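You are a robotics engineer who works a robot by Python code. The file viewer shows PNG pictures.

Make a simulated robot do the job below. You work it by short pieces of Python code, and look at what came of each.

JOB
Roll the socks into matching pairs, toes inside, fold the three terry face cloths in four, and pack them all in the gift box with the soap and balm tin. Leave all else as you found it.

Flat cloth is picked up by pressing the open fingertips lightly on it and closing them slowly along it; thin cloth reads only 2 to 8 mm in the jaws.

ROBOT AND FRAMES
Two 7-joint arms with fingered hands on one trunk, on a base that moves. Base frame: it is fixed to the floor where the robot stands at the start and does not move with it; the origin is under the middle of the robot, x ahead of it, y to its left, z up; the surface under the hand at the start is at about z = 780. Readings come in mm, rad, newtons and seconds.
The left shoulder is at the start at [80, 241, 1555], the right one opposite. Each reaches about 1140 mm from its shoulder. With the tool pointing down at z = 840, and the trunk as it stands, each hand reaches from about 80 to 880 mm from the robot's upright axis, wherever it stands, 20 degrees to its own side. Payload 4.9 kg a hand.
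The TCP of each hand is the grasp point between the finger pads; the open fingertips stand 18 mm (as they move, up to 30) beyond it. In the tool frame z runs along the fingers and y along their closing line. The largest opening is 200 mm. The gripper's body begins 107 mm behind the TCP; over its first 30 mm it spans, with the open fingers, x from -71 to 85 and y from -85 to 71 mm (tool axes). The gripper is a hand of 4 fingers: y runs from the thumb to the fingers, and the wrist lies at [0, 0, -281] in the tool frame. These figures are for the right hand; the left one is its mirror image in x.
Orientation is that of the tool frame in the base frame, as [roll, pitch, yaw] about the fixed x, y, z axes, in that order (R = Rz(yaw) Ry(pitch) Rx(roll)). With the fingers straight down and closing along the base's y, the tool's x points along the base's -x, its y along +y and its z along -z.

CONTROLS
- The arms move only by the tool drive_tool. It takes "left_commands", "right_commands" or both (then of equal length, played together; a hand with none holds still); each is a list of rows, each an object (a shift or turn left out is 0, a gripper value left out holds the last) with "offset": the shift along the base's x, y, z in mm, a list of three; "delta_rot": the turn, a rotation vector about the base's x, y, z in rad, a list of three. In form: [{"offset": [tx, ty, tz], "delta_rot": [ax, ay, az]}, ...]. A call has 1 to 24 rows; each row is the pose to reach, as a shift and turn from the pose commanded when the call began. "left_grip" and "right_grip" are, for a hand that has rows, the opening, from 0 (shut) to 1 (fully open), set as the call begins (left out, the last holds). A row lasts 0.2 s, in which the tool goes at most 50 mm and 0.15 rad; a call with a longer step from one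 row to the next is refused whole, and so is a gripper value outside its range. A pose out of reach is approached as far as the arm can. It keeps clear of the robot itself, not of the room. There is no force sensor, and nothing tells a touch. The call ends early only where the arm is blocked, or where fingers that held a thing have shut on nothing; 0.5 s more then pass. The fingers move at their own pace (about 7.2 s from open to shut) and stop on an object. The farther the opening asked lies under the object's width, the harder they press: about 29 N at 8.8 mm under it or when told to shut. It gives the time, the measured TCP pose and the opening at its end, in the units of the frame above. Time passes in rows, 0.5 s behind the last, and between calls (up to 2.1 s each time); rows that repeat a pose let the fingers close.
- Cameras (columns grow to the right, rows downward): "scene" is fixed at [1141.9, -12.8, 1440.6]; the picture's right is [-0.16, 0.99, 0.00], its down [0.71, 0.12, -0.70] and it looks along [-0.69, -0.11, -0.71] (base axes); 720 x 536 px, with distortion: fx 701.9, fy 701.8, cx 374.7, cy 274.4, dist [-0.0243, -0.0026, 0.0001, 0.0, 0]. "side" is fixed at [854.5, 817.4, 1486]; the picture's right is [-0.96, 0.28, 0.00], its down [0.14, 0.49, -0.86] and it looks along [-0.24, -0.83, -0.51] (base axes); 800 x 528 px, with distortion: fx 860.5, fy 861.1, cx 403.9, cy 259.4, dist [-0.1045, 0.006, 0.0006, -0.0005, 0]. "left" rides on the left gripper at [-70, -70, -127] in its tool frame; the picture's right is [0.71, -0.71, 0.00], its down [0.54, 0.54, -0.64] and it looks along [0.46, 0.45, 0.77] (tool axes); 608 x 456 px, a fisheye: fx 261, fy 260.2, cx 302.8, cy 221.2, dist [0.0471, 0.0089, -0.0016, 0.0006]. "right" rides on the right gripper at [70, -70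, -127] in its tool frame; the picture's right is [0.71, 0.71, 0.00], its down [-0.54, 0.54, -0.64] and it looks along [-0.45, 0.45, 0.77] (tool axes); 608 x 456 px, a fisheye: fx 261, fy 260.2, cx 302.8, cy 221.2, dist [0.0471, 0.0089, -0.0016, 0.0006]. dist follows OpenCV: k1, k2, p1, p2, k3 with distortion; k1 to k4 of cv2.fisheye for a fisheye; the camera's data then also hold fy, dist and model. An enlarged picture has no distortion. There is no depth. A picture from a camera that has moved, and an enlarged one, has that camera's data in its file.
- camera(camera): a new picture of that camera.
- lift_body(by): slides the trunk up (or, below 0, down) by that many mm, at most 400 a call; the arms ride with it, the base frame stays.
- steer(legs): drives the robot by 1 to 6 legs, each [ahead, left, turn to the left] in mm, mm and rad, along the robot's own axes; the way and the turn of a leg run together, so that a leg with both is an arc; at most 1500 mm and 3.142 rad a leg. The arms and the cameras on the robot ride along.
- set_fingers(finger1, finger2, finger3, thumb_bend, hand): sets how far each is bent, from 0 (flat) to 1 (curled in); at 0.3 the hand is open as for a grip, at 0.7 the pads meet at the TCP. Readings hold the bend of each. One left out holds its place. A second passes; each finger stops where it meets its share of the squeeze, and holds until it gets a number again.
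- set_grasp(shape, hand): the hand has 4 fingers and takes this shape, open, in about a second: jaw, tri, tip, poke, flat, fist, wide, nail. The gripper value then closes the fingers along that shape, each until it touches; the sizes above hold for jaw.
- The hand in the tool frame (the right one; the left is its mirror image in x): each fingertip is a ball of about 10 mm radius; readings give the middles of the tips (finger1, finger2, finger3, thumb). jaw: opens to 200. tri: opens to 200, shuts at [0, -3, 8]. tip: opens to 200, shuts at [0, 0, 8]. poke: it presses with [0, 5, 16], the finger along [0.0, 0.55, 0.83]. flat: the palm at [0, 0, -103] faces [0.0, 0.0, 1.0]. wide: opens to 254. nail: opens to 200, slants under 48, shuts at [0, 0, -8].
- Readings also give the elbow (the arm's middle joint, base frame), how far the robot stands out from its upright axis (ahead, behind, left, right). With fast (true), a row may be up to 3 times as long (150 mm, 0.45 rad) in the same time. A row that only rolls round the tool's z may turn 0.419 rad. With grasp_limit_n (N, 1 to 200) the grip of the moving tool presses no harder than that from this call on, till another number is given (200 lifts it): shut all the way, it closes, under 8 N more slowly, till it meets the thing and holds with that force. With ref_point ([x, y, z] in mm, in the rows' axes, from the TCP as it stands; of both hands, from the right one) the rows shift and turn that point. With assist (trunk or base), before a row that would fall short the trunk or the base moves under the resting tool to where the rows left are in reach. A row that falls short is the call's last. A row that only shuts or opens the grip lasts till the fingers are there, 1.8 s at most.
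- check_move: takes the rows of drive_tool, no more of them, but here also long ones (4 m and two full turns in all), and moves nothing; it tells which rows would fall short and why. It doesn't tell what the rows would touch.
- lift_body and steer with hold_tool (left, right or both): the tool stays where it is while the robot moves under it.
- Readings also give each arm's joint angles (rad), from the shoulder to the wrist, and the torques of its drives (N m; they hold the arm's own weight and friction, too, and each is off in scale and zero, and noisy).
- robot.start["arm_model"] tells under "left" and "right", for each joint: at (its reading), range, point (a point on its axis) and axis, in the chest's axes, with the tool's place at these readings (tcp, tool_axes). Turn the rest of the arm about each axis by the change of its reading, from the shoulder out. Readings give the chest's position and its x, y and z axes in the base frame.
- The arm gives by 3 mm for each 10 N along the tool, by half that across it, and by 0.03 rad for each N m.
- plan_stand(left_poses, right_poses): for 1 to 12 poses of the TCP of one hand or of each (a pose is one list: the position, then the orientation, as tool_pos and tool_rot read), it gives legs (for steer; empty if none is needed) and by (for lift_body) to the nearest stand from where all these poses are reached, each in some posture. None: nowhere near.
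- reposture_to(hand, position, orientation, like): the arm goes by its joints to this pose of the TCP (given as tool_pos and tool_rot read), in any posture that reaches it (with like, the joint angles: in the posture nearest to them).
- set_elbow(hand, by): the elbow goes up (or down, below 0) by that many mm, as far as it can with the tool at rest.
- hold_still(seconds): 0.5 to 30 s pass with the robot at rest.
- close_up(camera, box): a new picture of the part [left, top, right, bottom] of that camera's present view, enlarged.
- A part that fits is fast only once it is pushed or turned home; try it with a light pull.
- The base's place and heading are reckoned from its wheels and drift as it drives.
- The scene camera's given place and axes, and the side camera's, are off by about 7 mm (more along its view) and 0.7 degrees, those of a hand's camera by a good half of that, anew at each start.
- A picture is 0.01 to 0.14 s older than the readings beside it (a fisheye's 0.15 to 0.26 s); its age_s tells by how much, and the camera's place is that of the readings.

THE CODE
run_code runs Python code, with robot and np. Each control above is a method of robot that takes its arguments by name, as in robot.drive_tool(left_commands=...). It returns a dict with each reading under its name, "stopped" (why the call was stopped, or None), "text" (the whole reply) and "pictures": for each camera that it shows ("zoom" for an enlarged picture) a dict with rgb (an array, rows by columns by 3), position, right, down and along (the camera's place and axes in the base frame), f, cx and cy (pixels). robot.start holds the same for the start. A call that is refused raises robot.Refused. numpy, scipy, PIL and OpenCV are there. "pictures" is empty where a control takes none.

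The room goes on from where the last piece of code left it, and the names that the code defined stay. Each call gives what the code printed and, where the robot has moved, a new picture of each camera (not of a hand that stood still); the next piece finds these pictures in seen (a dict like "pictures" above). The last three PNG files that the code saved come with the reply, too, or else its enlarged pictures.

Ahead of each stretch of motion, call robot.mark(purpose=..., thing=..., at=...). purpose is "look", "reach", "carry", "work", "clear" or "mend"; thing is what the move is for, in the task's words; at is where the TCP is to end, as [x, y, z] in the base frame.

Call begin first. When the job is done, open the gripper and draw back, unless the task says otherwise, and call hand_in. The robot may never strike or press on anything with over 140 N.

Request:
begin()

```text
The code runs in /workdir/runs/start0.
time: 0.0
left_tool_pos: [557.7, 184.4, 955.7]
left_tool_rot: [-3.142, 0.0, 3.142]
left_gripper_width: 199.9
left_shape: jaw
left_bend: [0.3, 0.3, 0.3, 0.3]
left_fingertips: [[-109.8, 0.6, 8.6], [-0.3, 110.0, 8.0], [109.9, 0.4, 8.2], [-0.1, -110.5, 7.4]]
left_joint angles: [1.065, 0.714, -1.73, 1.89, 0.709, -1.707, 2.405]
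left_joint torques: [-2.32, 16.53, 9.39, 10.54, 0.33, -0.04, 0.32]
left_elbow: [255.0, 473.0, 1212.0]
right_tool_pos: [673.1, -359.6, 1016.6]
right_tool_rot: [3.14, 0.0, 3.14]
right_gripper_width: 199.9
right_shape: jaw
right_bend: [0.3, 0.3, 0.3, 0.3]
right_fingertips: [[108.8, 0.6, 7.9], [-0.2, 108.7, 7.1], [-108.4, 0.5, 8.7], [0.6, -110.4, 8.3]]
right_joint angles: [1.054, 0.885, -1.456, 1.628, 0.885, -1.691, -1.084]
right_joint torques: [-1.66, 26.38, 9.37, 12.14, -0.02, -0.24, 0.03]
right_elbow: [288.0, -524.0, 1275.0]
trunk travel left (down, up): [-572.0, 268.0]
robot x, y, heading: [1.2, -0.6, -0.002]
stands out: [790.0, 300.0, 560.0, 620.0]
chest position: [6.2, -0.8, 1554.5]
chest axes: [[1.0, -0.0001, -0.004], [0.0001, 1.0, 0.0005], [0.004, -0.0005, 1.0]]
at 0 s; pictures: scene, right, left, side
```

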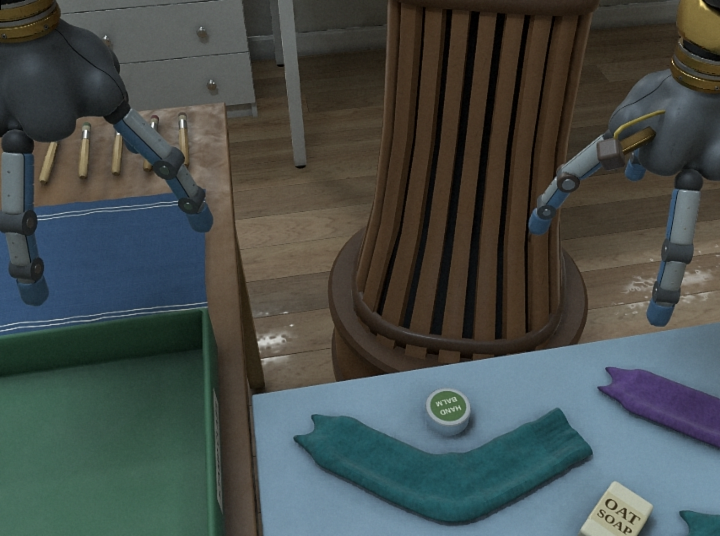

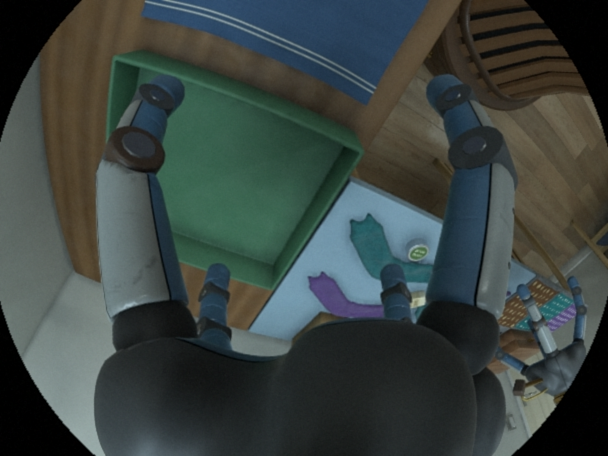

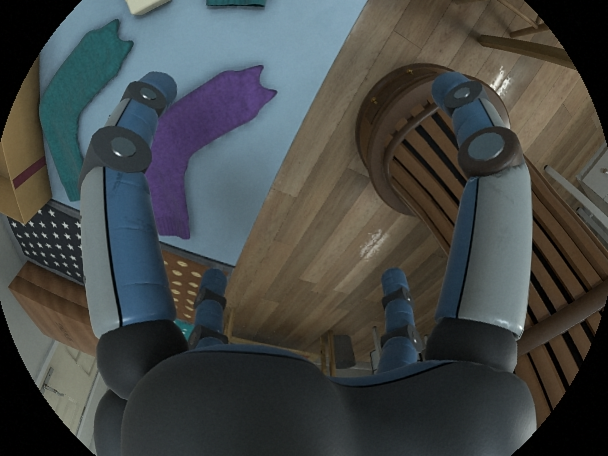

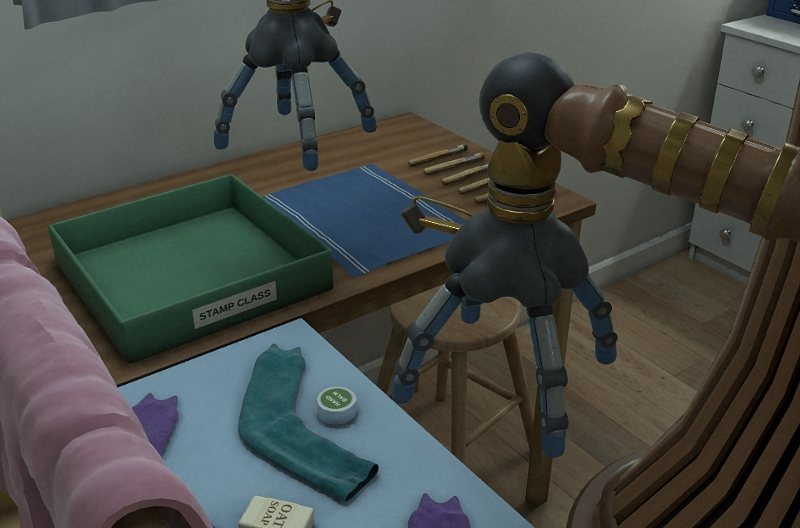

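```python
import numpy as np, cv2
from PIL import Image
s=robot.start
print(s.keys())
for k,v in s['pictures'].items():
    print(k,{a:(b if a!='rgb' else b.shape) for a,b in v.items()})
print(s['arm_model'])
print(s['text'])
import os; print(os.listdir('.'))
for k in ['left','right']:
    im=Image.fromarray(s['pictures'][k]['rgb']).resize((1216*1,912*1),Image.LANCZOS); im.save(f'{k}_big.png')
```

```text
dict_keys(['stopped', 'text', 'time', 'left_tool_pos', 'left_tool_rot', 'left_gripper_width', 'left_shape', 'left_bend', 'left_fingertips', 'left_joint angles', 'left_joint torques', 'left_elbow', 'right_tool_pos', 'right_tool_rot', 'right_gripper_width', 'right_shape', 'right_bend', 'right_fingertips', 'right_joint angles', 'right_joint torques', 'right_elbow', 'trunk travel left (down, up)', 'robot x, y, heading', 'stands out', 'chest position', 'chest axes', 'pictures', 'arm_model'])
scene {'position': array([1141.9,  -12.8, 1440.6]), 'right': array([-0.1634,  0.9866,  0.    ]), 'down': array([ 0.7052,  0.1168, -0.6994]), 'along': array([-0.69  , -0.1143, -0.7148]), 'f': 701.9, 'cx': 374.7, 'cy': 274.4, 'fy': 701.8, 'dist': array([-0.0243, -0.0026,  0.0001,  0.    ,  0.    ]), 'model': 'radial', 'age_s': 0.046, 'rgb': (536, 720, 3)}
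right {'position': array([ 602.9, -430. , 1143.4]), 'right': array([-7.065e-01,  7.077e-01,  6.000e-04]), 'down': array([0.5413, 0.5399, 0.6445]), 'along': array([ 0.4557,  0.4556, -0.7646]), 'f': 261.0, 'cx': 302.8, 'cy': 221.2, 'fy': 260.2, 'dist': array([ 0.0471,  0.0089, -0.0016,  0.0006]), 'model': 'fisheye', 'age_s': 0.17, 'rgb': (456, 608, 3)}
left {'position': array([ 628.4,  116.1, 1081.8]), 'right': array([-7.065e-01, -7.077e-01,  3.000e-04]), 'down': array([-0.5419,  0.5412,  0.643 ]), 'along': array([-0.4552,  0.4542, -0.7658]), 'f': 261.0, 'cx': 302.8, 'cy': 221.2, 'fy': 260.2, 'dist': array([ 0.0471,  0.0089, -0.0016,  0.0006]), 'model': 'fisheye', 'age_s': 0.217, 'rgb': (456, 608, 3)}
side {'position': array([ 854.5,  817.4, 1486. ]), 'right': array([-0.9598,  0.2808,  0.    ]), 'down': array([ 0.1422,  0.4862, -0.8622]), 'along': array([-0.2421, -0.8275, -0.5065]), 'f': 860.5, 'cx': 403.9, 'cy': 259.4, 'fy': 861.1, 'dist': array([-0.1045,  0.006 ,  0.0006, -0.0005,  0.    ]), 'model': 'radial', 'age_s': 0.031, 'rgb': (528, 800, 3)}
{'left': {'at': [1.065, 0.71384, -1.72962, 1.89019, 0.70948, -1.70728, 2.40489], 'range': [[-1.8675, 1.8675], [-1.15192, 2.16421], [-2.56563, 2.56563], [0.03491, 2.56563], [-2.86234, 2.86234], [-2.00713, 2.00713], [-3.00197, 3.00197]], 'point': [[73.3, 241.8, 110.6], [73.8, 241.8, 0.3], [116.7, 318.6, -101.0], [250.4, 473.6, -341.4], [361.3, 391.7, -353.6], [548.0, 185.9, -313.7], [548.5, 185.8, -383.7]], 'axis': [[-0.004, 0.0005, 1.0], [0.8748, -0.4845, 0.0038], [-0.3202, -0.5724, 0.7549], [-0.4973, -0.5767, -0.6482], [-0.665, 0.7332, -0.1421], [-0.7402, -0.6723, -0.0045], [-0.0074, 0.0015, 1.0]], 'slides': [False, False, False, False, False, False, False], 'tcp': [550.0, 185.5, -594.4], 'tool_axes': [[-1.0, -0.0006, -0.0074],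 [-0.0006, 1.0, -0.0015], [0.0074, -0.0015, -1.0]]}, 'right': {'at': [1.05488, 0.88401, -1.45543, 1.62752, 0.88453, -1.6914, -1.08298], 'range': [[-1.8675, 1.8675], [-1.15192, 2.16421], [-2.56563, 2.56563], [0.03491, 2.56563], [-2.86234, 2.86234], [-2.00713, 2.00713], [-3.00197, 3.00197]], 'point': [[73.3, -240.0, 110.9], [73.8, -240.1, 0.6], [125.3, -330.4, -84.2], [282.8, -523.4, -278.3], [416.5, -488.9, -287.3], [662.6, -358.6, -251.3], [663.2, -358.6, -321.3]], 'axis': [[0.004, -0.0005, -1.0], [-0.8698, -0.4933, -0.0032], [0.384, -0.673, -0.6321], [0.2074, -0.6042, 0.7693], [0.8765, 0.4641, 0.1281], [0.4676, -0.884, 0.0033], [0.0086, 0.0008, -1.0]], 'slides': [False, False, False, False, False, False, False], 'tcp': [665.0, -358.4, -532.0], 'tool_axes': [[-1.0, 0.0013, -0.0086], [0.0013, 1.0, 0.0008], [0.0086, 0.0008, -1.0]]}}
time: 0.0
left_tool_pos: [557.7, 184.4, 955.7]
left_tool_rot: [-3.142, 0.0, 3.142]
left_gripper_width: 199.9
left_shape: jaw
left_bend: [0.3, 0.3, 0.3, 0.3]
left_fingertips: [[-109.8, 0.6, 8.6], [-0.3, 110.0, 8.0], [109.9, 0.4, 8.2], [-0.1, -110.5, 7.4]]
left_joint angles: [1.065, 0.714, -1.73, 1.89, 0.709, -1.707, 2.405]
left_joint torques: [-2.32, 16.53, 9.39, 10.54, 0.33, -0.04, 0.32]
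left_elbow: [255.0, 473.0, 1212.0]
right_tool_pos: [673.1, -359.6, 1016.6]
right_tool_rot: [3.14, 0.0, 3.14]
right_gripper_width: 199.9
right_shape: jaw
right_bend: [0.3, 0.3, 0.3, 0.3]
right_fingertips: [[108.8, 0.6, 7.9], [-0.2, 108.7, 7.1], [-108.4, 0.5, 8.7], [0.6, -110.4, 8.3]]
right_joint angles: [1.054, 0.885, -1.456, 1.628, 0.885, -1.691, -1.084]
right_joint torques: [-1.66, 26.38, 9.37, 12.14, -0.02, -0.24, 0.03]
right_elbow: [288.0, -524.0, 1275.0]
trunk travel left (down, up): [-572.0, 268.0]
robot x, y, heading: [1.2, -0.6, -0.002]
stands out: [790.0, 300.0, 560.0, 620.0]
chest position: [6.2, -0.8, 1554.5]
chest axes: [[1.0, -0.0001, -0.004], [0.0001, 1.0, 0.0005], [0.004, -0.0005, 1.0]]
['now.json', '.link', '.new', '.mark', '.shown', 'printed.txt', 'pics']
at 0 s; pictures: left_big.png, right_big.png
```

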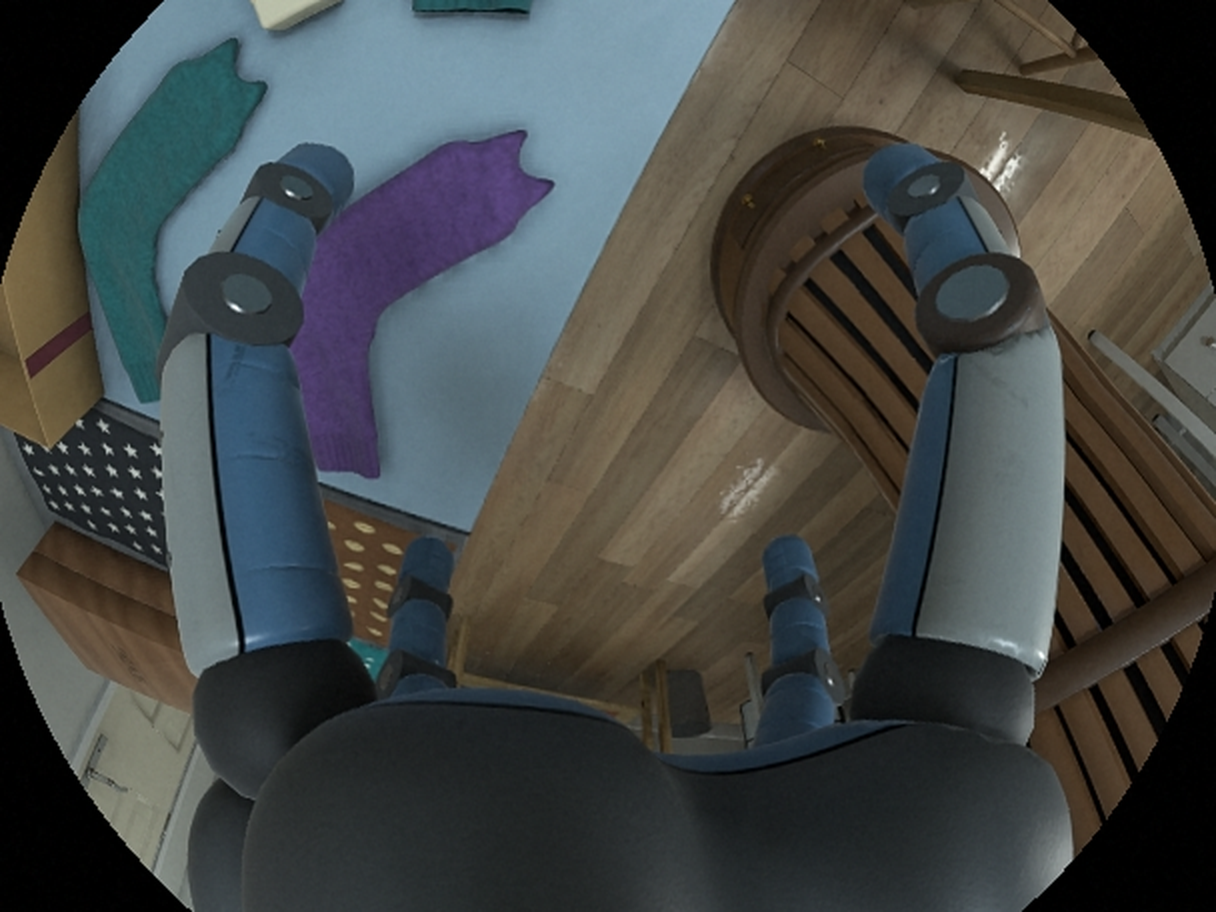

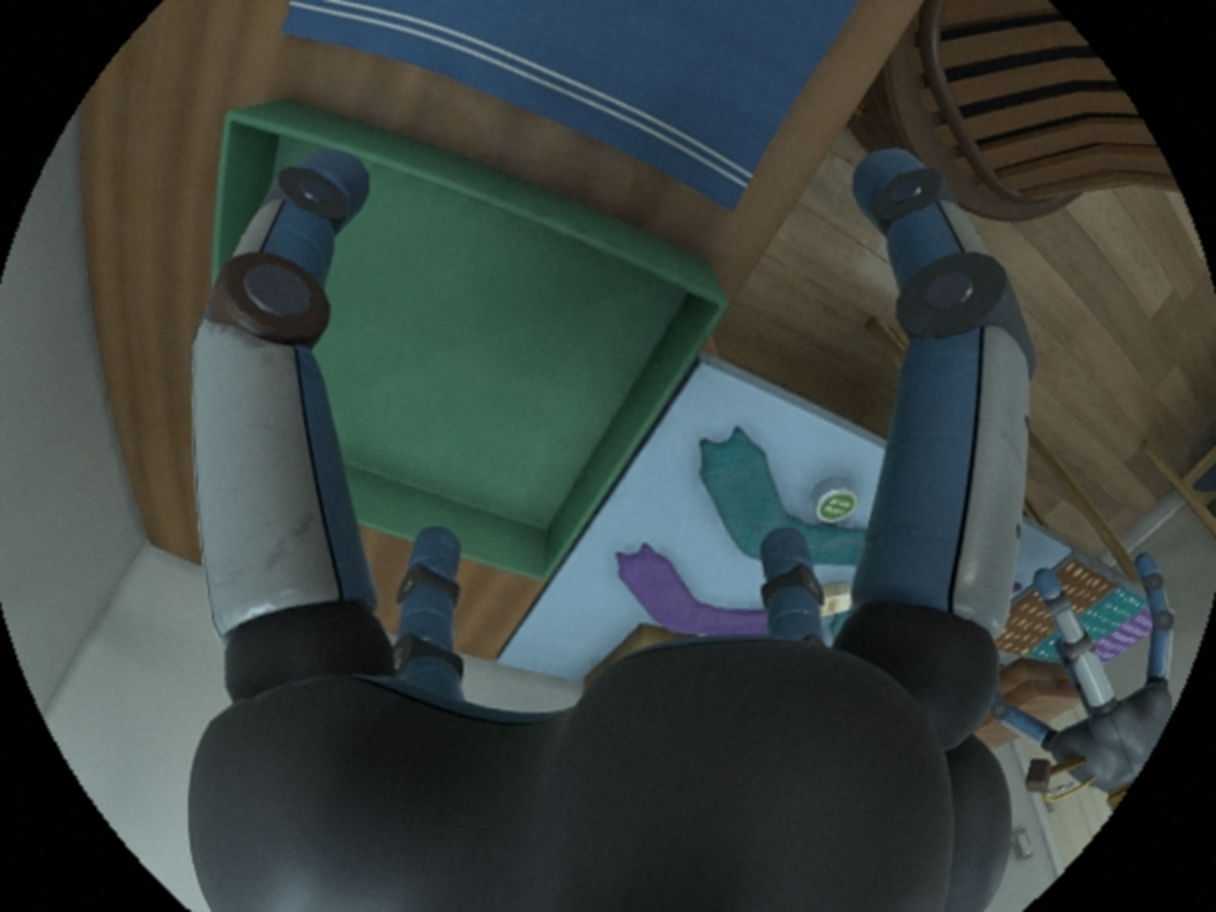

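```python
lib='''
import numpy as np, cv2
from PIL import Image, ImageDraw
from scipy.spatial.transform import Rotation as Rot
def proj(c,P):
    P=np.asarray(P,float); d=P-np.asarray(c['position'])
    x=d@np.asarray(c['right']); y=d@np.asarray(c['down']); z=d@np.asarray(c['along'])
    fx=c['f']; fy=c.get('fy',fx); m=c.get('model',None); k=c.get('dist',None)
    if m=='fisheye':
        r=np.hypot(x,y); th=np.arctan2(r,z); t2=th*th
        td=th*(1+k[0]*t2+k[1]*t2**2+k[2]*t2**3+k[3]*t2**4)
        s=td/np.maximum(r,1e-9); u=x*s; v=y*s; ok=th<1.35
    else:
        zz=np.where(z>1,z,1); a=x/zz; b=y/zz; ok=z>1
        if k is not None and m is not None:
            r2=a*a+b*b; g=1+k[0]*r2+k[1]*r2**2+k[4]*r2**3; ok=ok&(r2<1.2)
            u=a*g+2*k[2]*a*b+k[3]*(r2+2*a*a); v=b*g+k[2]*(r2+2*b*b)+2*k[3]*a*b
        else: u,v=a,b
    U=np.where(ok,fx*u+c['cx'],-1e4); V=np.where(ok,fy*v+c['cy'],-1e4)
    return np.stack([U,V],-1)
def ray(c,uv):
    fx=c['f']; fy=c.get('fy',fx); m=c.get('model',None); k=c.get('dist',None)
    u=(uv[0]-c['cx'])/fx; v=(uv[1]-c['cy'])/fy
    if m=='fisheye':
        td=np.hypot(u,v); th=td
        for i in range(30):
            t2=th*th; th=td/(1+k[0]*t2+k[1]*t2**2+k[2]*t2**3+k[3]*t2**4)
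        s=np.sin(th)/max(td,1e-9); d=np.array([u*s,v*s,np.cos(th)])
    else:
        a,b=u,v
        if k is not None and m is not None:
            for i in range(30):
                r2=a*a+b*b; g=1+k[0]*r2+k[1]*r2**2+k[4]*r2**3
                a=(u-2*k[2]*a*b-k[3]*(r2+2*a*a))/g; b=(v-k[2]*(r2+2*b*b)-2*k[3]*a*b)/g
        d=np.array([a,b,1.])
    D=d[0]*np.asarray(c['right'])+d[1]*np.asarray(c['down'])+d[2]*np.asarray(c['along'])
    return D/np.linalg.norm(D)
def onz(c,uv,z):
    D=ray(c,uv); p=np.asarray(c['position']); return p+D*(z-p[2])/D[2]
def tri(obs):
    A=np.zeros((3,3)); b=np.zeros(3)
    for c,uv in obs:
        D=ray(c,uv); M=np.eye(3)-np.outer(D,D); A+=M; b+=M@np.asarray(c['position'])
    P=np.linalg.solve(A,b)
    res=[float(np.linalg.norm(np.cross(P-np.asarray(c['position']),ray(c,uv)))) for c,uv in obs]
    return P.round(1),np.round(res,1)
def ortho(c,xr,yr,z,sc=1.0,name=None,grid=50,gain=1.0):
    # up = +x, left = +y
    xs=np.arange(xr[1],xr[0],-1/sc); ys=np.arange(yr[1],yr[0],-1/sc)
    X,Y=np.meshgrid(xs,ys,indexing='ij'); P=np.stack([X,Y,np.full_like(X,z)],-1)
    uv=proj(c,P).astype(np.float32)
    im=cv2.remap(np.ascontiguousarray(c['rgb']),uv[...,0],uv[...,1],cv2.INTER_CUBIC)
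    im=np.clip(im.astype(float)*gain,0,255).astype(np.uint8)
    if grid:
        ov=im.copy()
        for x in range(int(np.ceil(xr[0]/grid))*grid,int(xr[1])+1,grid):
            r=int(round((xr[1]-x)*sc)); cv2.line(ov,(0,r),(im.shape[1],r),(255,255,0),1)
        for y in range(int(np.ceil(yr[0]/grid))*grid,int(yr[1])+1,grid):
            q=int(round((yr[1]-y)*sc)); cv2.line(ov,(q,0),(q,im.shape[0]),(255,255,0),1)
        im=cv2.addWeighted(ov,0.25,im,0.75,0)
        for x in range(int(np.ceil(xr[0]/grid))*grid,int(xr[1])+1,grid):
            r=int(round((xr[1]-x)*sc)); cv2.putText(im,str(x),(2,r-2),0,0.4,(255,255,0),1)
        for y in range(int(np.ceil(yr[0]/grid))*grid,int(yr[1])+1,grid):
            q=int(round((yr[1]-y)*sc)); cv2.putText(im,str(y),(q+2,12),0,0.4,(255,255,0),1)
    if name: Image.fromarray(im).save(name)
    return im
'''
open('lib.py','w').write(lib); exec(lib)
P0=robot.start['pictures']
ortho(P0['left'],(300,1200),(-400,1000),780,0.9,'o_left.png',100,1.3)
ortho(P0['right'],(300,1200),(-400,1000),780,0.9,'o_right.png',100,1.3)
ortho(P0['side'],(300,1200),(-400,1000),780,0.9,'o_side.png',100,1.3)
sc,sd=P0['scene'],P0['side']
print('balm',tri([(sc,(448,406)),(sd,(337,398))]))
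print('corner',tri([(sc,(253,395)),(sd,(301,319))]))
print('toe',tri([(sc,(314,415)),(sd,(300,348))]),tri([(sc,(294,438)),(sd,(273,344))]))
```

```text
balm (array([701.8,  -5.1, 795.7]), array([1.8, 1.8]))
corner (array([ 707.4, -226.2,  770.9]), array([1.1, 1.1]))
toe (array([ 723.1, -151. ,  773.9]), array([1.9, 1.9])) (array([ 758.2, -164.8,  778.5]), array([1.6, 1.6]))
at 0 s; pictures: o_left.png, o_right.png, o_side.png
```

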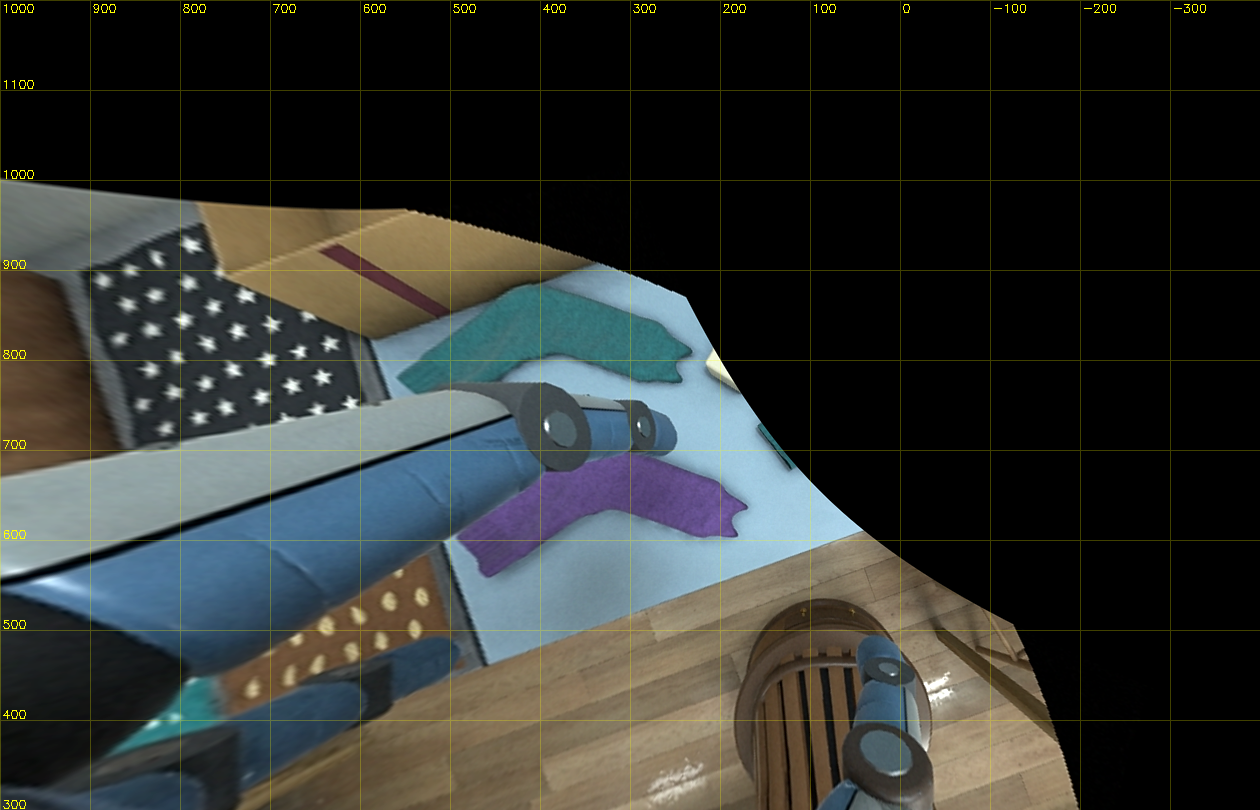

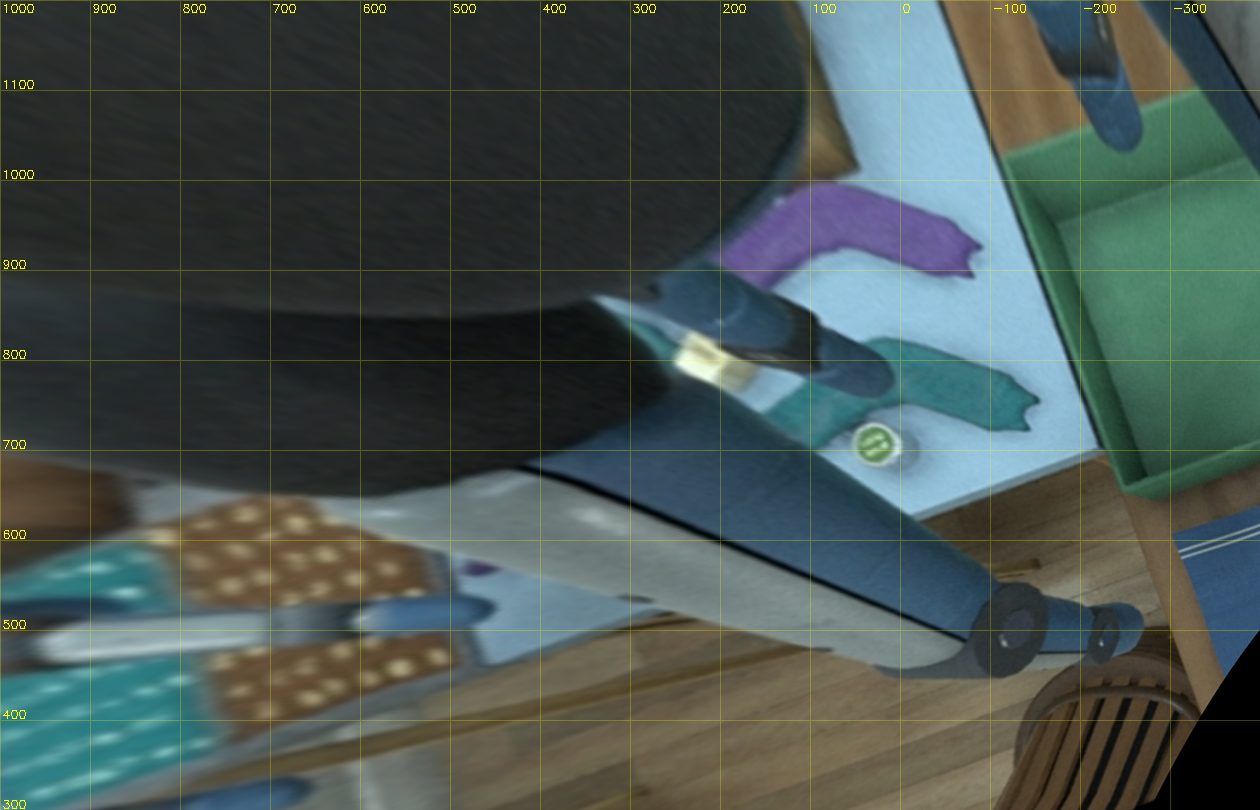

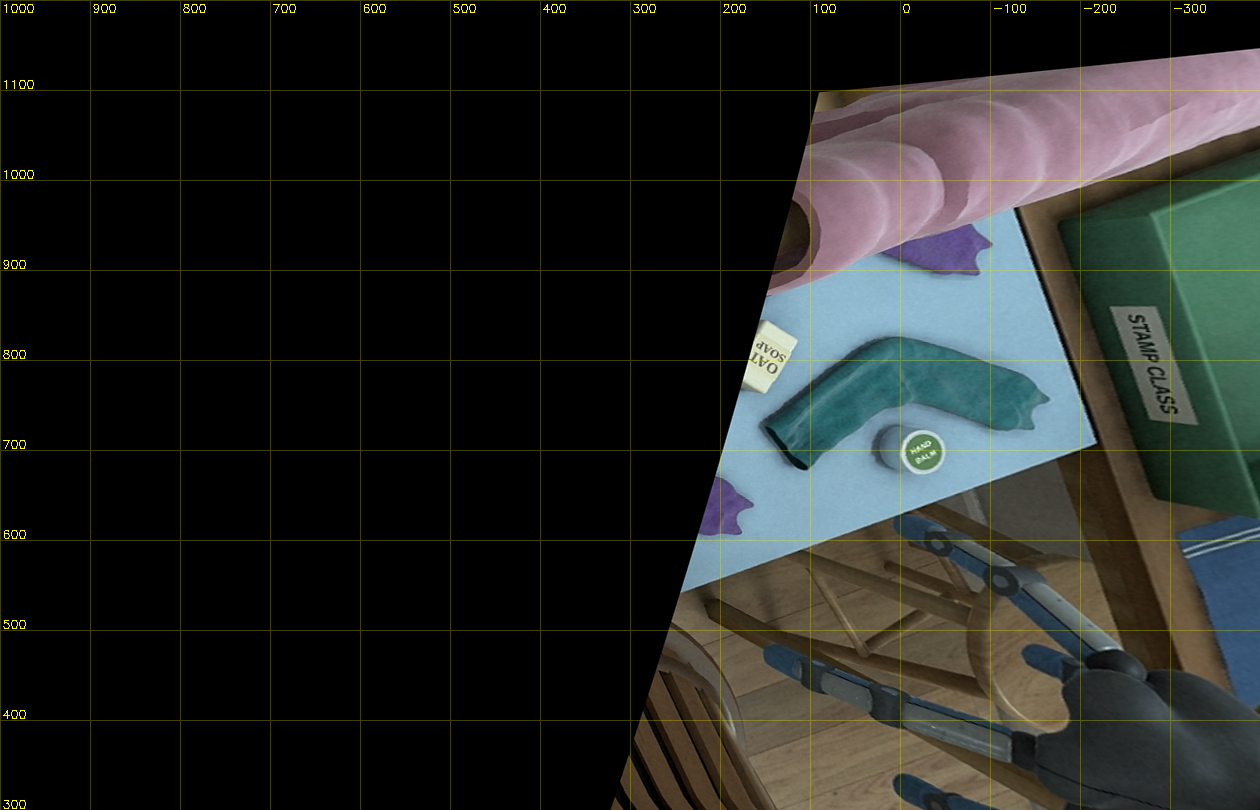

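```python
r=robot.close_up(camera='right',box=[480,250,600,380]); Z1=r['pictures']['zoom']
print({a:(b if a!='rgb' else b.shape) for a,b in Z1.items()})
r=robot.close_up(camera='left',box=[0,160,240,400]); Z2=r['pictures']['zoom']
r=robot.close_up(camera='side',box=[0,200,400,528]); Z3=r['pictures']['zoom']
```

```text
{'position': array([ 602.9, -430. , 1143.4]), 'right': array([-7.065e-01,  7.077e-01,  6.000e-04]), 'down': array([0.5413, 0.5399, 0.6445]), 'along': array([ 0.4557,  0.4556, -0.7646]), 'f': 301.6, 'cx': -38.8, 'cy': -38.8, 'age_s': 0.17, 'rgb': (608, 608, 3)}
at 0 s; pictures: 002_zoom.png, 003_zoom.png, 004_zoom.png
```

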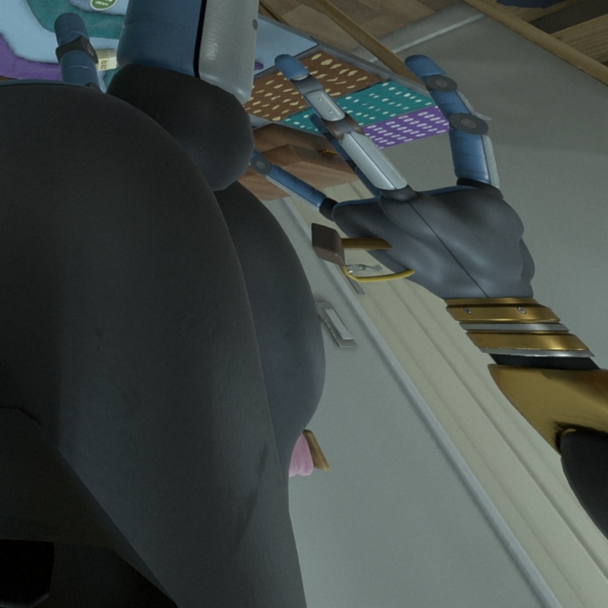

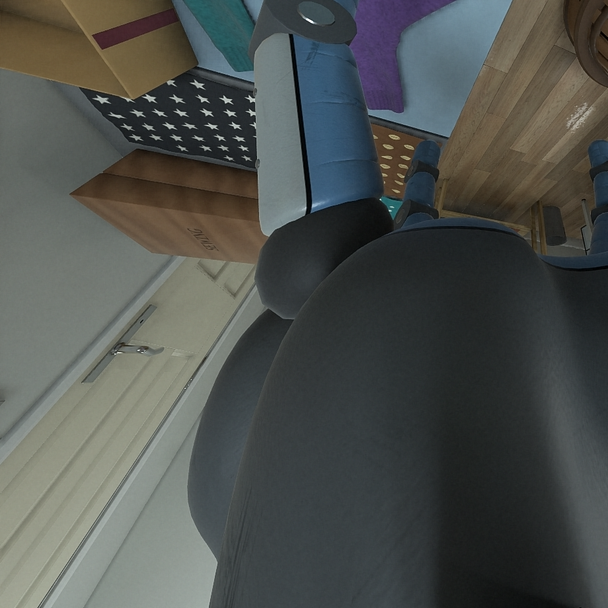

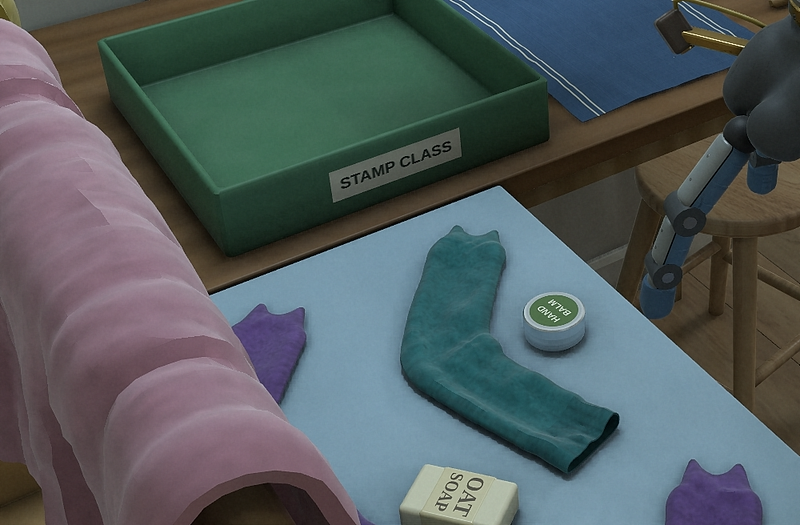

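```python
lib2='''
TH=0.339
RT=Rot.from_euler('z',TH).as_matrix()
def B(p): return RT@np.asarray(p,float) if np.ndim(p)==1 else np.asarray(p,float)@RT.T   # table -> base
def T(p): return RT.T@np.asarray(p,float) if np.ndim(p)==1 else np.asarray(p,float)@RT
def camT(c):
    d=dict(c)
    for k in ['position','right','down','along']: d[k]=T(c[k])
    return d
def orthoT(c,*a,**k): return ortho(camT(c),*a,**k)
def onzT(c,uv,z): return T(onz(c,uv,z)).round(1)
'''
open('lib2.py','w').write(lib2); exec(lib2)
print('stool seat',[onzT(sd,(455,320),z) for z in (400,450,500,550,600)])
print('stool foot',[onzT(sd,p,0) for p in [(457,465),(522,415)]])
print('table leg',onzT(sd,(537,512),0), onzT(sc,(258,388),0))
print('base rim',onzT(sc,(329,300),250),onzT(sc,(588,290),250))
a=orthoT(P0['left'],(-400,1000),(-900,1200),0,0.55,None,100,1.5)
b=orthoT(P0['right'],(-400,1000),(-900,1200),0,0.55,None,100,1.5)
c=orthoT(P0['side'],(-800,600),(-1500,600),0,0.55,None,100,1.5)
Image.fromarray(a).save('a.png');Image.fromarray(b).save('b.png');Image.fromarray(c).save('c.png')
```

```text
stool seat [array([  61.2, -731.4,  400. ]), array([ 108. , -675.3,  450. ]), array([ 154.8, -619.2,  500. ]), array([ 201.6, -563.1,  550. ]), array([ 248.4, -507. ,  600. ])]
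stool foot [array([  72.2, -689.5,   -0. ]), array([-181.3, -733.7,    0. ])]
table leg [  19.5 -461.6    0. ] [  22.6 -500.4    0. ]
base rim [ -11.9 -306.6  250. ] [ 61.9 291.  250. ]
at 0 s; pictures: a.png, b.png, c.png
```

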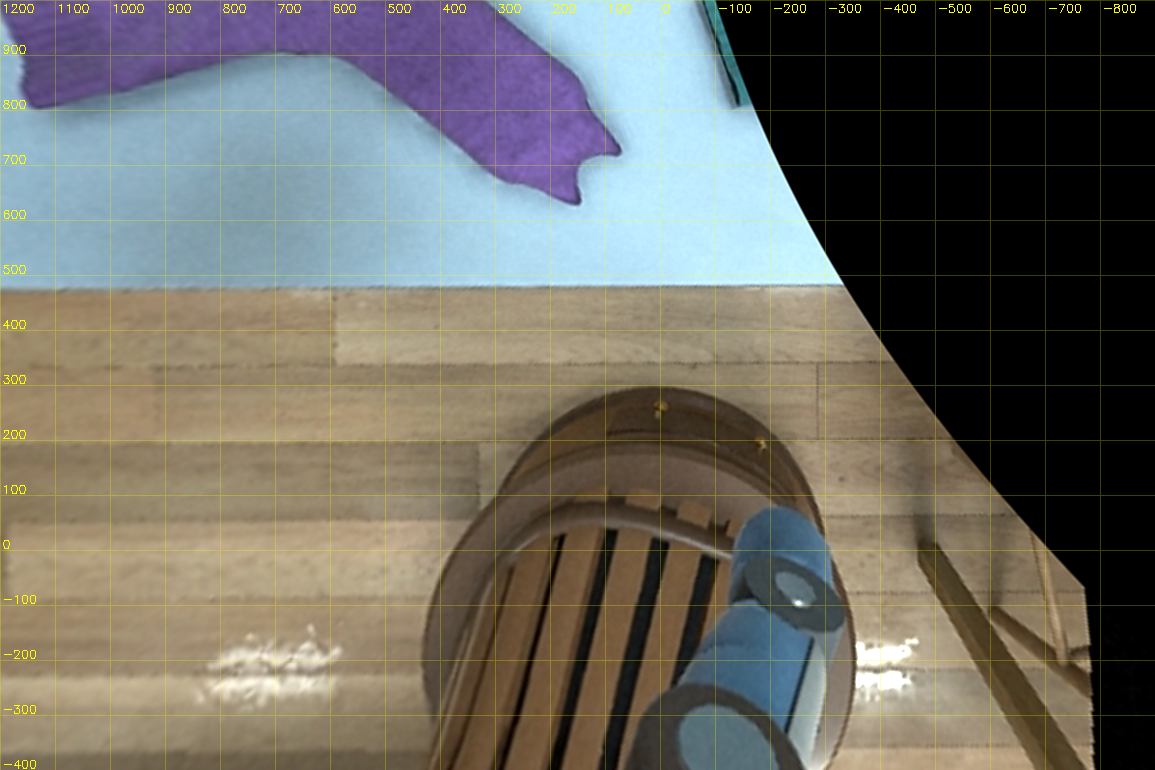

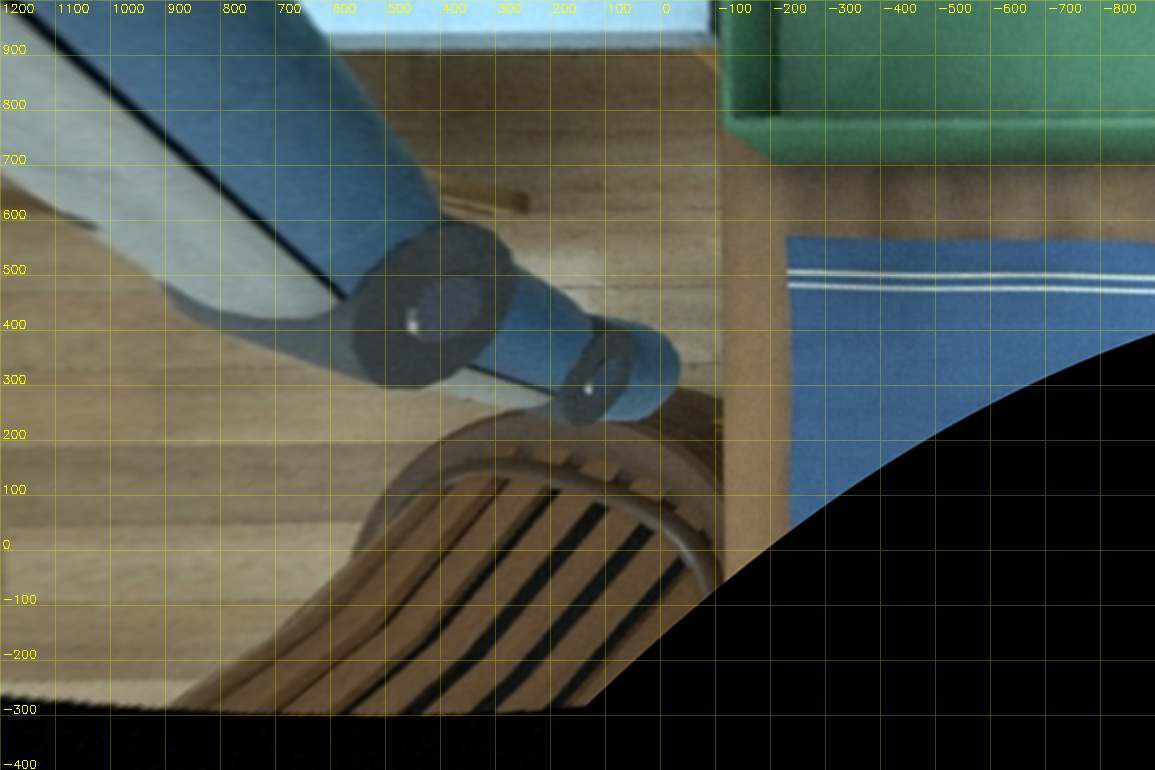

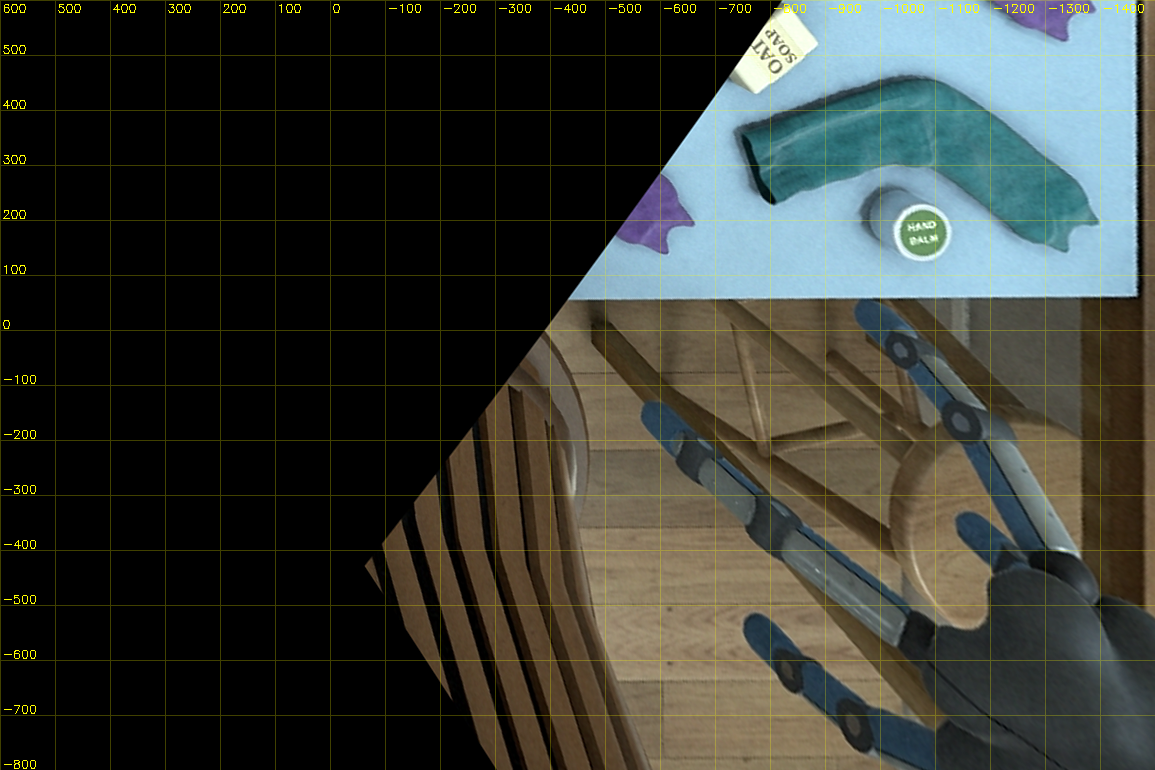

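```python
lib3='''
from scipy.spatial.transform import Slerp
RTr=Rot.from_matrix(RT)
def down(phi):
    p=np.radians(phi); y=np.array([np.cos(p),np.sin(p),0]); z=np.array([0,0,-1.]); x=np.cross(y,z)
    return Rot.from_matrix(np.stack([x,y,z],1))
def axr(axis,deg):
    a=np.asarray(axis,float); return Rot.from_rotvec(a/np.linalg.norm(a)*np.radians(deg))
def az(deg): return np.array([np.cos(np.radians(deg)),np.sin(np.radians(deg)),0.])
def meas(r,h): return T(r[h+'_tool_pos']), RTr.inv()*Rot.from_euler('xyz',r[h+'_tool_rot'])
ST={}
def sync(r,hands=('left','right')):
    ST['r']=r
    for h in hands: ST[h]=meas(r,h)
def rep(r=None,hands=('left','right')):
    r=r or ST['r']
    for h in hands:
        p,R=meas(r,h); M=R.as_matrix(); pc,Rc=ST[h]
        print(h,'pos',p.round(1),'err',(p-pc).round(1),'roterr',round(float(np.degrees((R*Rc.inv()).magnitude())),1),'y',M[:,1].round(2),'z',M[:,2].round(2),'w',r[h+'_gripper_width'],r[h+'_shape'],'q',np.round(r[h+'_joint angles'],2))
    b=r['robot x, y, heading']; print('t',r['time'],'stopped',r['stopped'],'base',T([b[0],b[1],0])[:2].round(0),round(b[2]-TH,3),'chest z',r['chest position'][2])
def tipsW(r,h):
    p,R=meas(r,h); return (p+R.apply(np.array(r[h+'_fingertips']))).round(1)
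def dense(start,wps,rnd=0):
    # dense polyline through waypoints (pos,Rot); corners rounded by rnd mm
    P=[np.asarray(start[0],float)]+[np.asarray(w[0],float) for w in wps]; Rs=[start[1]]
    for w in wps: Rs.append(w[1] if w[1] is not None else Rs[-1])
    L=[max(np.linalg.norm(P[i+1]-P[i]),(Rs[i+1]*Rs[i].inv()).magnitude()*330,1e-3) for i in range(len(P)-1)]
    S=np.r_[0,np.cumsum(L)]; n=max(int(S[-1]),2); s=np.linspace(0,S[-1],n)
    X=np.stack([np.interp(s,S,[p[k] for p in P]) for k in range(3)],1)
    Q=Slerp(S,Rot.concatenate(Rs))(np.clip(s,0,S[-1]))
    if rnd>0 and n>4:
        w=min(int(rnd),n//2-1); Xp=np.r_[2*X[0]-X[w:0:-1],X,2*X[-1]-X[-2:-w-2:-1]]
        k=np.hanning(2*w+1); k/=k.sum(); X=np.stack([np.convolve(Xp[:,j],k,'valid') for j in range(3)],1)
    return X,Q,S[-1]
def sample(d,n,ease=True):
    X,Q,L=d; t=np.arange(1,n+1)/n
    if ease and n>=4:
        v=np.ones(n); v[0]=v[-1]=0.55; t=np.cumsum(v)/v.sum()
    f=t*(len(X)-1); i=np.clip(f.astype(int),0,len(X)-2); a=(f-i)[:,None]
    P=X[i]*(1-a)+X[i+1]*a; R=Slerp(np.arange(len(X)),Q)(np.clip(f,0,len(X)-1))
    return [(P[j],R[j]) for j in range(n)]
def rows(h,poses):
    p0,R0=ST[h]
    return [{'offset':[float(x) for x in B(p-p0)],'delta_rot':[float(x) for x in B((R*R0.inv()).as_rotvec())]} for p,R in poses]
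def plan(left=None,right=None,v=45,rnd=30,nmin=1,hold=0,ease=True):
    D={h:dense(ST[h],w,rnd) for h,w in (('left',left),('right',right)) if w is not None}
    n=max(nmin,max(int(np.ceil(d[2]/v+(0.9 if ease and d[2]/v>3 else 0))) for d in D.values()))
    out={h:sample(d,n,ease) for h,d in D.items()}
    for h in out: out[h]+= [out[h][-1]]*hold
    return out
def play(pl,lg=None,rg=None,quiet=False,**kw):
    n=len(next(iter(pl.values()))); k=int(np.ceil(n/24)); cuts=[int(round(i*n/k)) for i in range(k+1)]
    for a,b in zip(cuts[:-1],cuts[1:]):
        args={h+'_commands':rows(h,p[a:b]) for h,p in pl.items()}
        if a==0:
            if lg is not None: args['left_grip']=float(lg)
            if rg is not None: args['right_grip']=float(rg)
        r=robot.drive_tool(**args,**kw); ST['r']=r
        for h,p in pl.items(): ST[h]=p[b-1]
        if r['stopped']:
            print('STOPPED',r['stopped']); print(r['text']); rep(r); sync(r,tuple(pl)); raise RuntimeError('stopped')
    if not quiet: rep(r,tuple(pl))
    return r
def go(left=None,right=None,lg=None,rg=None,v=45,rnd=30,nmin=1,hold=0,ease=True,quiet=False,**kw):
    return play(plan(left,right,v,rnd,nmin,hold,ease),lg,rg,quiet,**kw)
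def chk(left=None,right=None):
    out=[]
    for h,w in (('left',left),('right',right)):
        if w is None: continue
        ws=[];R=ST[h][1]
        for p,q in w:
            R=q if q is not None else R; ws.append((np.asarray(p,float),R))
        r=robot.check_move(**{h+'_commands':rows(h,ws)}); print(h,r['text'])
def mark(purpose,thing,at): robot.mark(purpose=purpose,thing=thing,at=[float(x) for x in B(at)])
PIC={}
def snap(name,cams=('left','right','scene','side')):
    PIC[name]={c:robot.camera(camera=c)['pictures'][c] for c in cams}; return PIC[name]
def save(im,name,s=1,gain=1.0):
    im=im['rgb'] if isinstance(im,dict) else im
    im=np.clip(im.astype(float)*gain,0,255).astype(np.uint8)
    Image.fromarray(im).resize((int(im.shape[1]*s),int(im.shape[0]*s)),Image.LANCZOS).save(name)
'''
open('lib3.py','w').write(lib3); exec(lib3)
sync(robot.start); rep()
# targets, given in the robot's own axes (it still faces the base x axis)
def rob0(p): return T(p)
Lw=[(rob0([430,560,1170]),down(-25-19.4))]
Rw=[(rob0([470,-150,1160]),down(45-19.4))]
chk(Lw,Rw)
```

```text
left pos [587.3 -11.6 955.7] err [0. 0. 0.] roterr 0.0 y [0.33 0.94 0.  ] z [ 0.  0. -1.] w 199.9 jaw q [ 1.06  0.71 -1.73  1.89  0.71 -1.71  2.4 ]
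right pos [ 515.2 -563.  1016.6] err [0. 0. 0.] roterr 0.0 y [0.33 0.94 0.  ] z [ 0.  0. -1.] w 199.9 jaw q [ 1.05  0.88 -1.46  1.63  0.88 -1.69 -1.08]
t 0.0 stopped None base [ 1. -1.] -0.341 chest z 1554.5
left every row is in reach
left fingertips at the last pose, as now bent (base frame): [[382.0, 461.0, 1163.0], [529.0, 514.0, 1162.0], [475.0, 660.0, 1163.0], [329.0, 607.0, 1163.0]]
right every row is in reach
right fingertips at the last pose, as now bent (base frame): [[392.0, -72.0, 1153.0], [546.0, -72.0, 1153.0], [546.0, -226.0, 1153.0], [391.0, -227.0, 1153.0]]
at 0 s; pictures: scene, side
```

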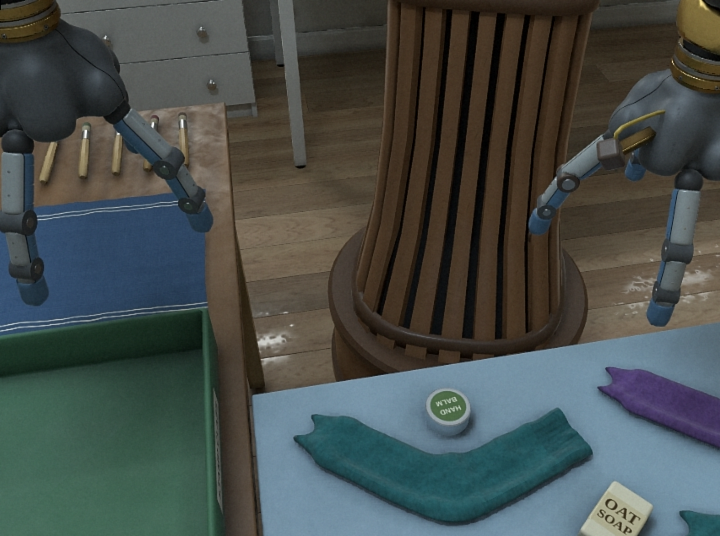

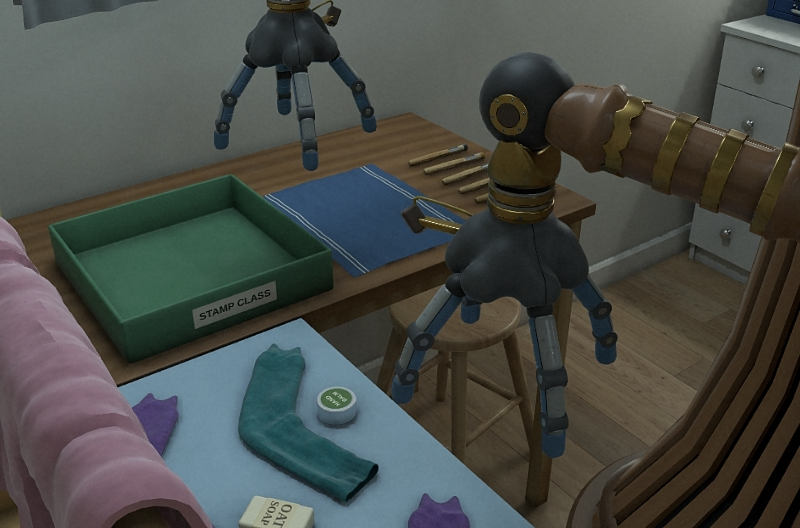

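```python
mark('look','gift box and face cloths',Lw[0][0])
r=go(Lw,Rw)
s=snap('s1',('left','right'))
orthoT(s['left'],(500,1250),(-200,1400),775,0.85,'a.png',100,1.3)
orthoT(s['right'],(500,1250),(-700,600),775,1.0,'b.png',100,1.3)
```

```text
left pos [ 590.6  386.8 1170.3] err [-1.1  1.7  0.3] roterr 0.2 y [ 0.72 -0.7  -0.  ] z [-0.  0. -1.] w 199.9 jaw q [ 1.76  1.5  -1.78  2.16  1.39 -1.44 -0.02]
right pos [ 392.9 -296.  1161.2] err [-0.4  1.7  1.2] roterr 0.2 y [0.9  0.44 0.  ] z [ 0. -0. -1.] w 199.9 jaw q [ 0.92  1.25 -1.72  2.35  1.23 -1.69  0.64]
t 4.3 stopped None base [ 1. -1.] -0.341 chest z 1554.9
at 4 s; pictures: scene, right, left, side, a.png, b.png
```

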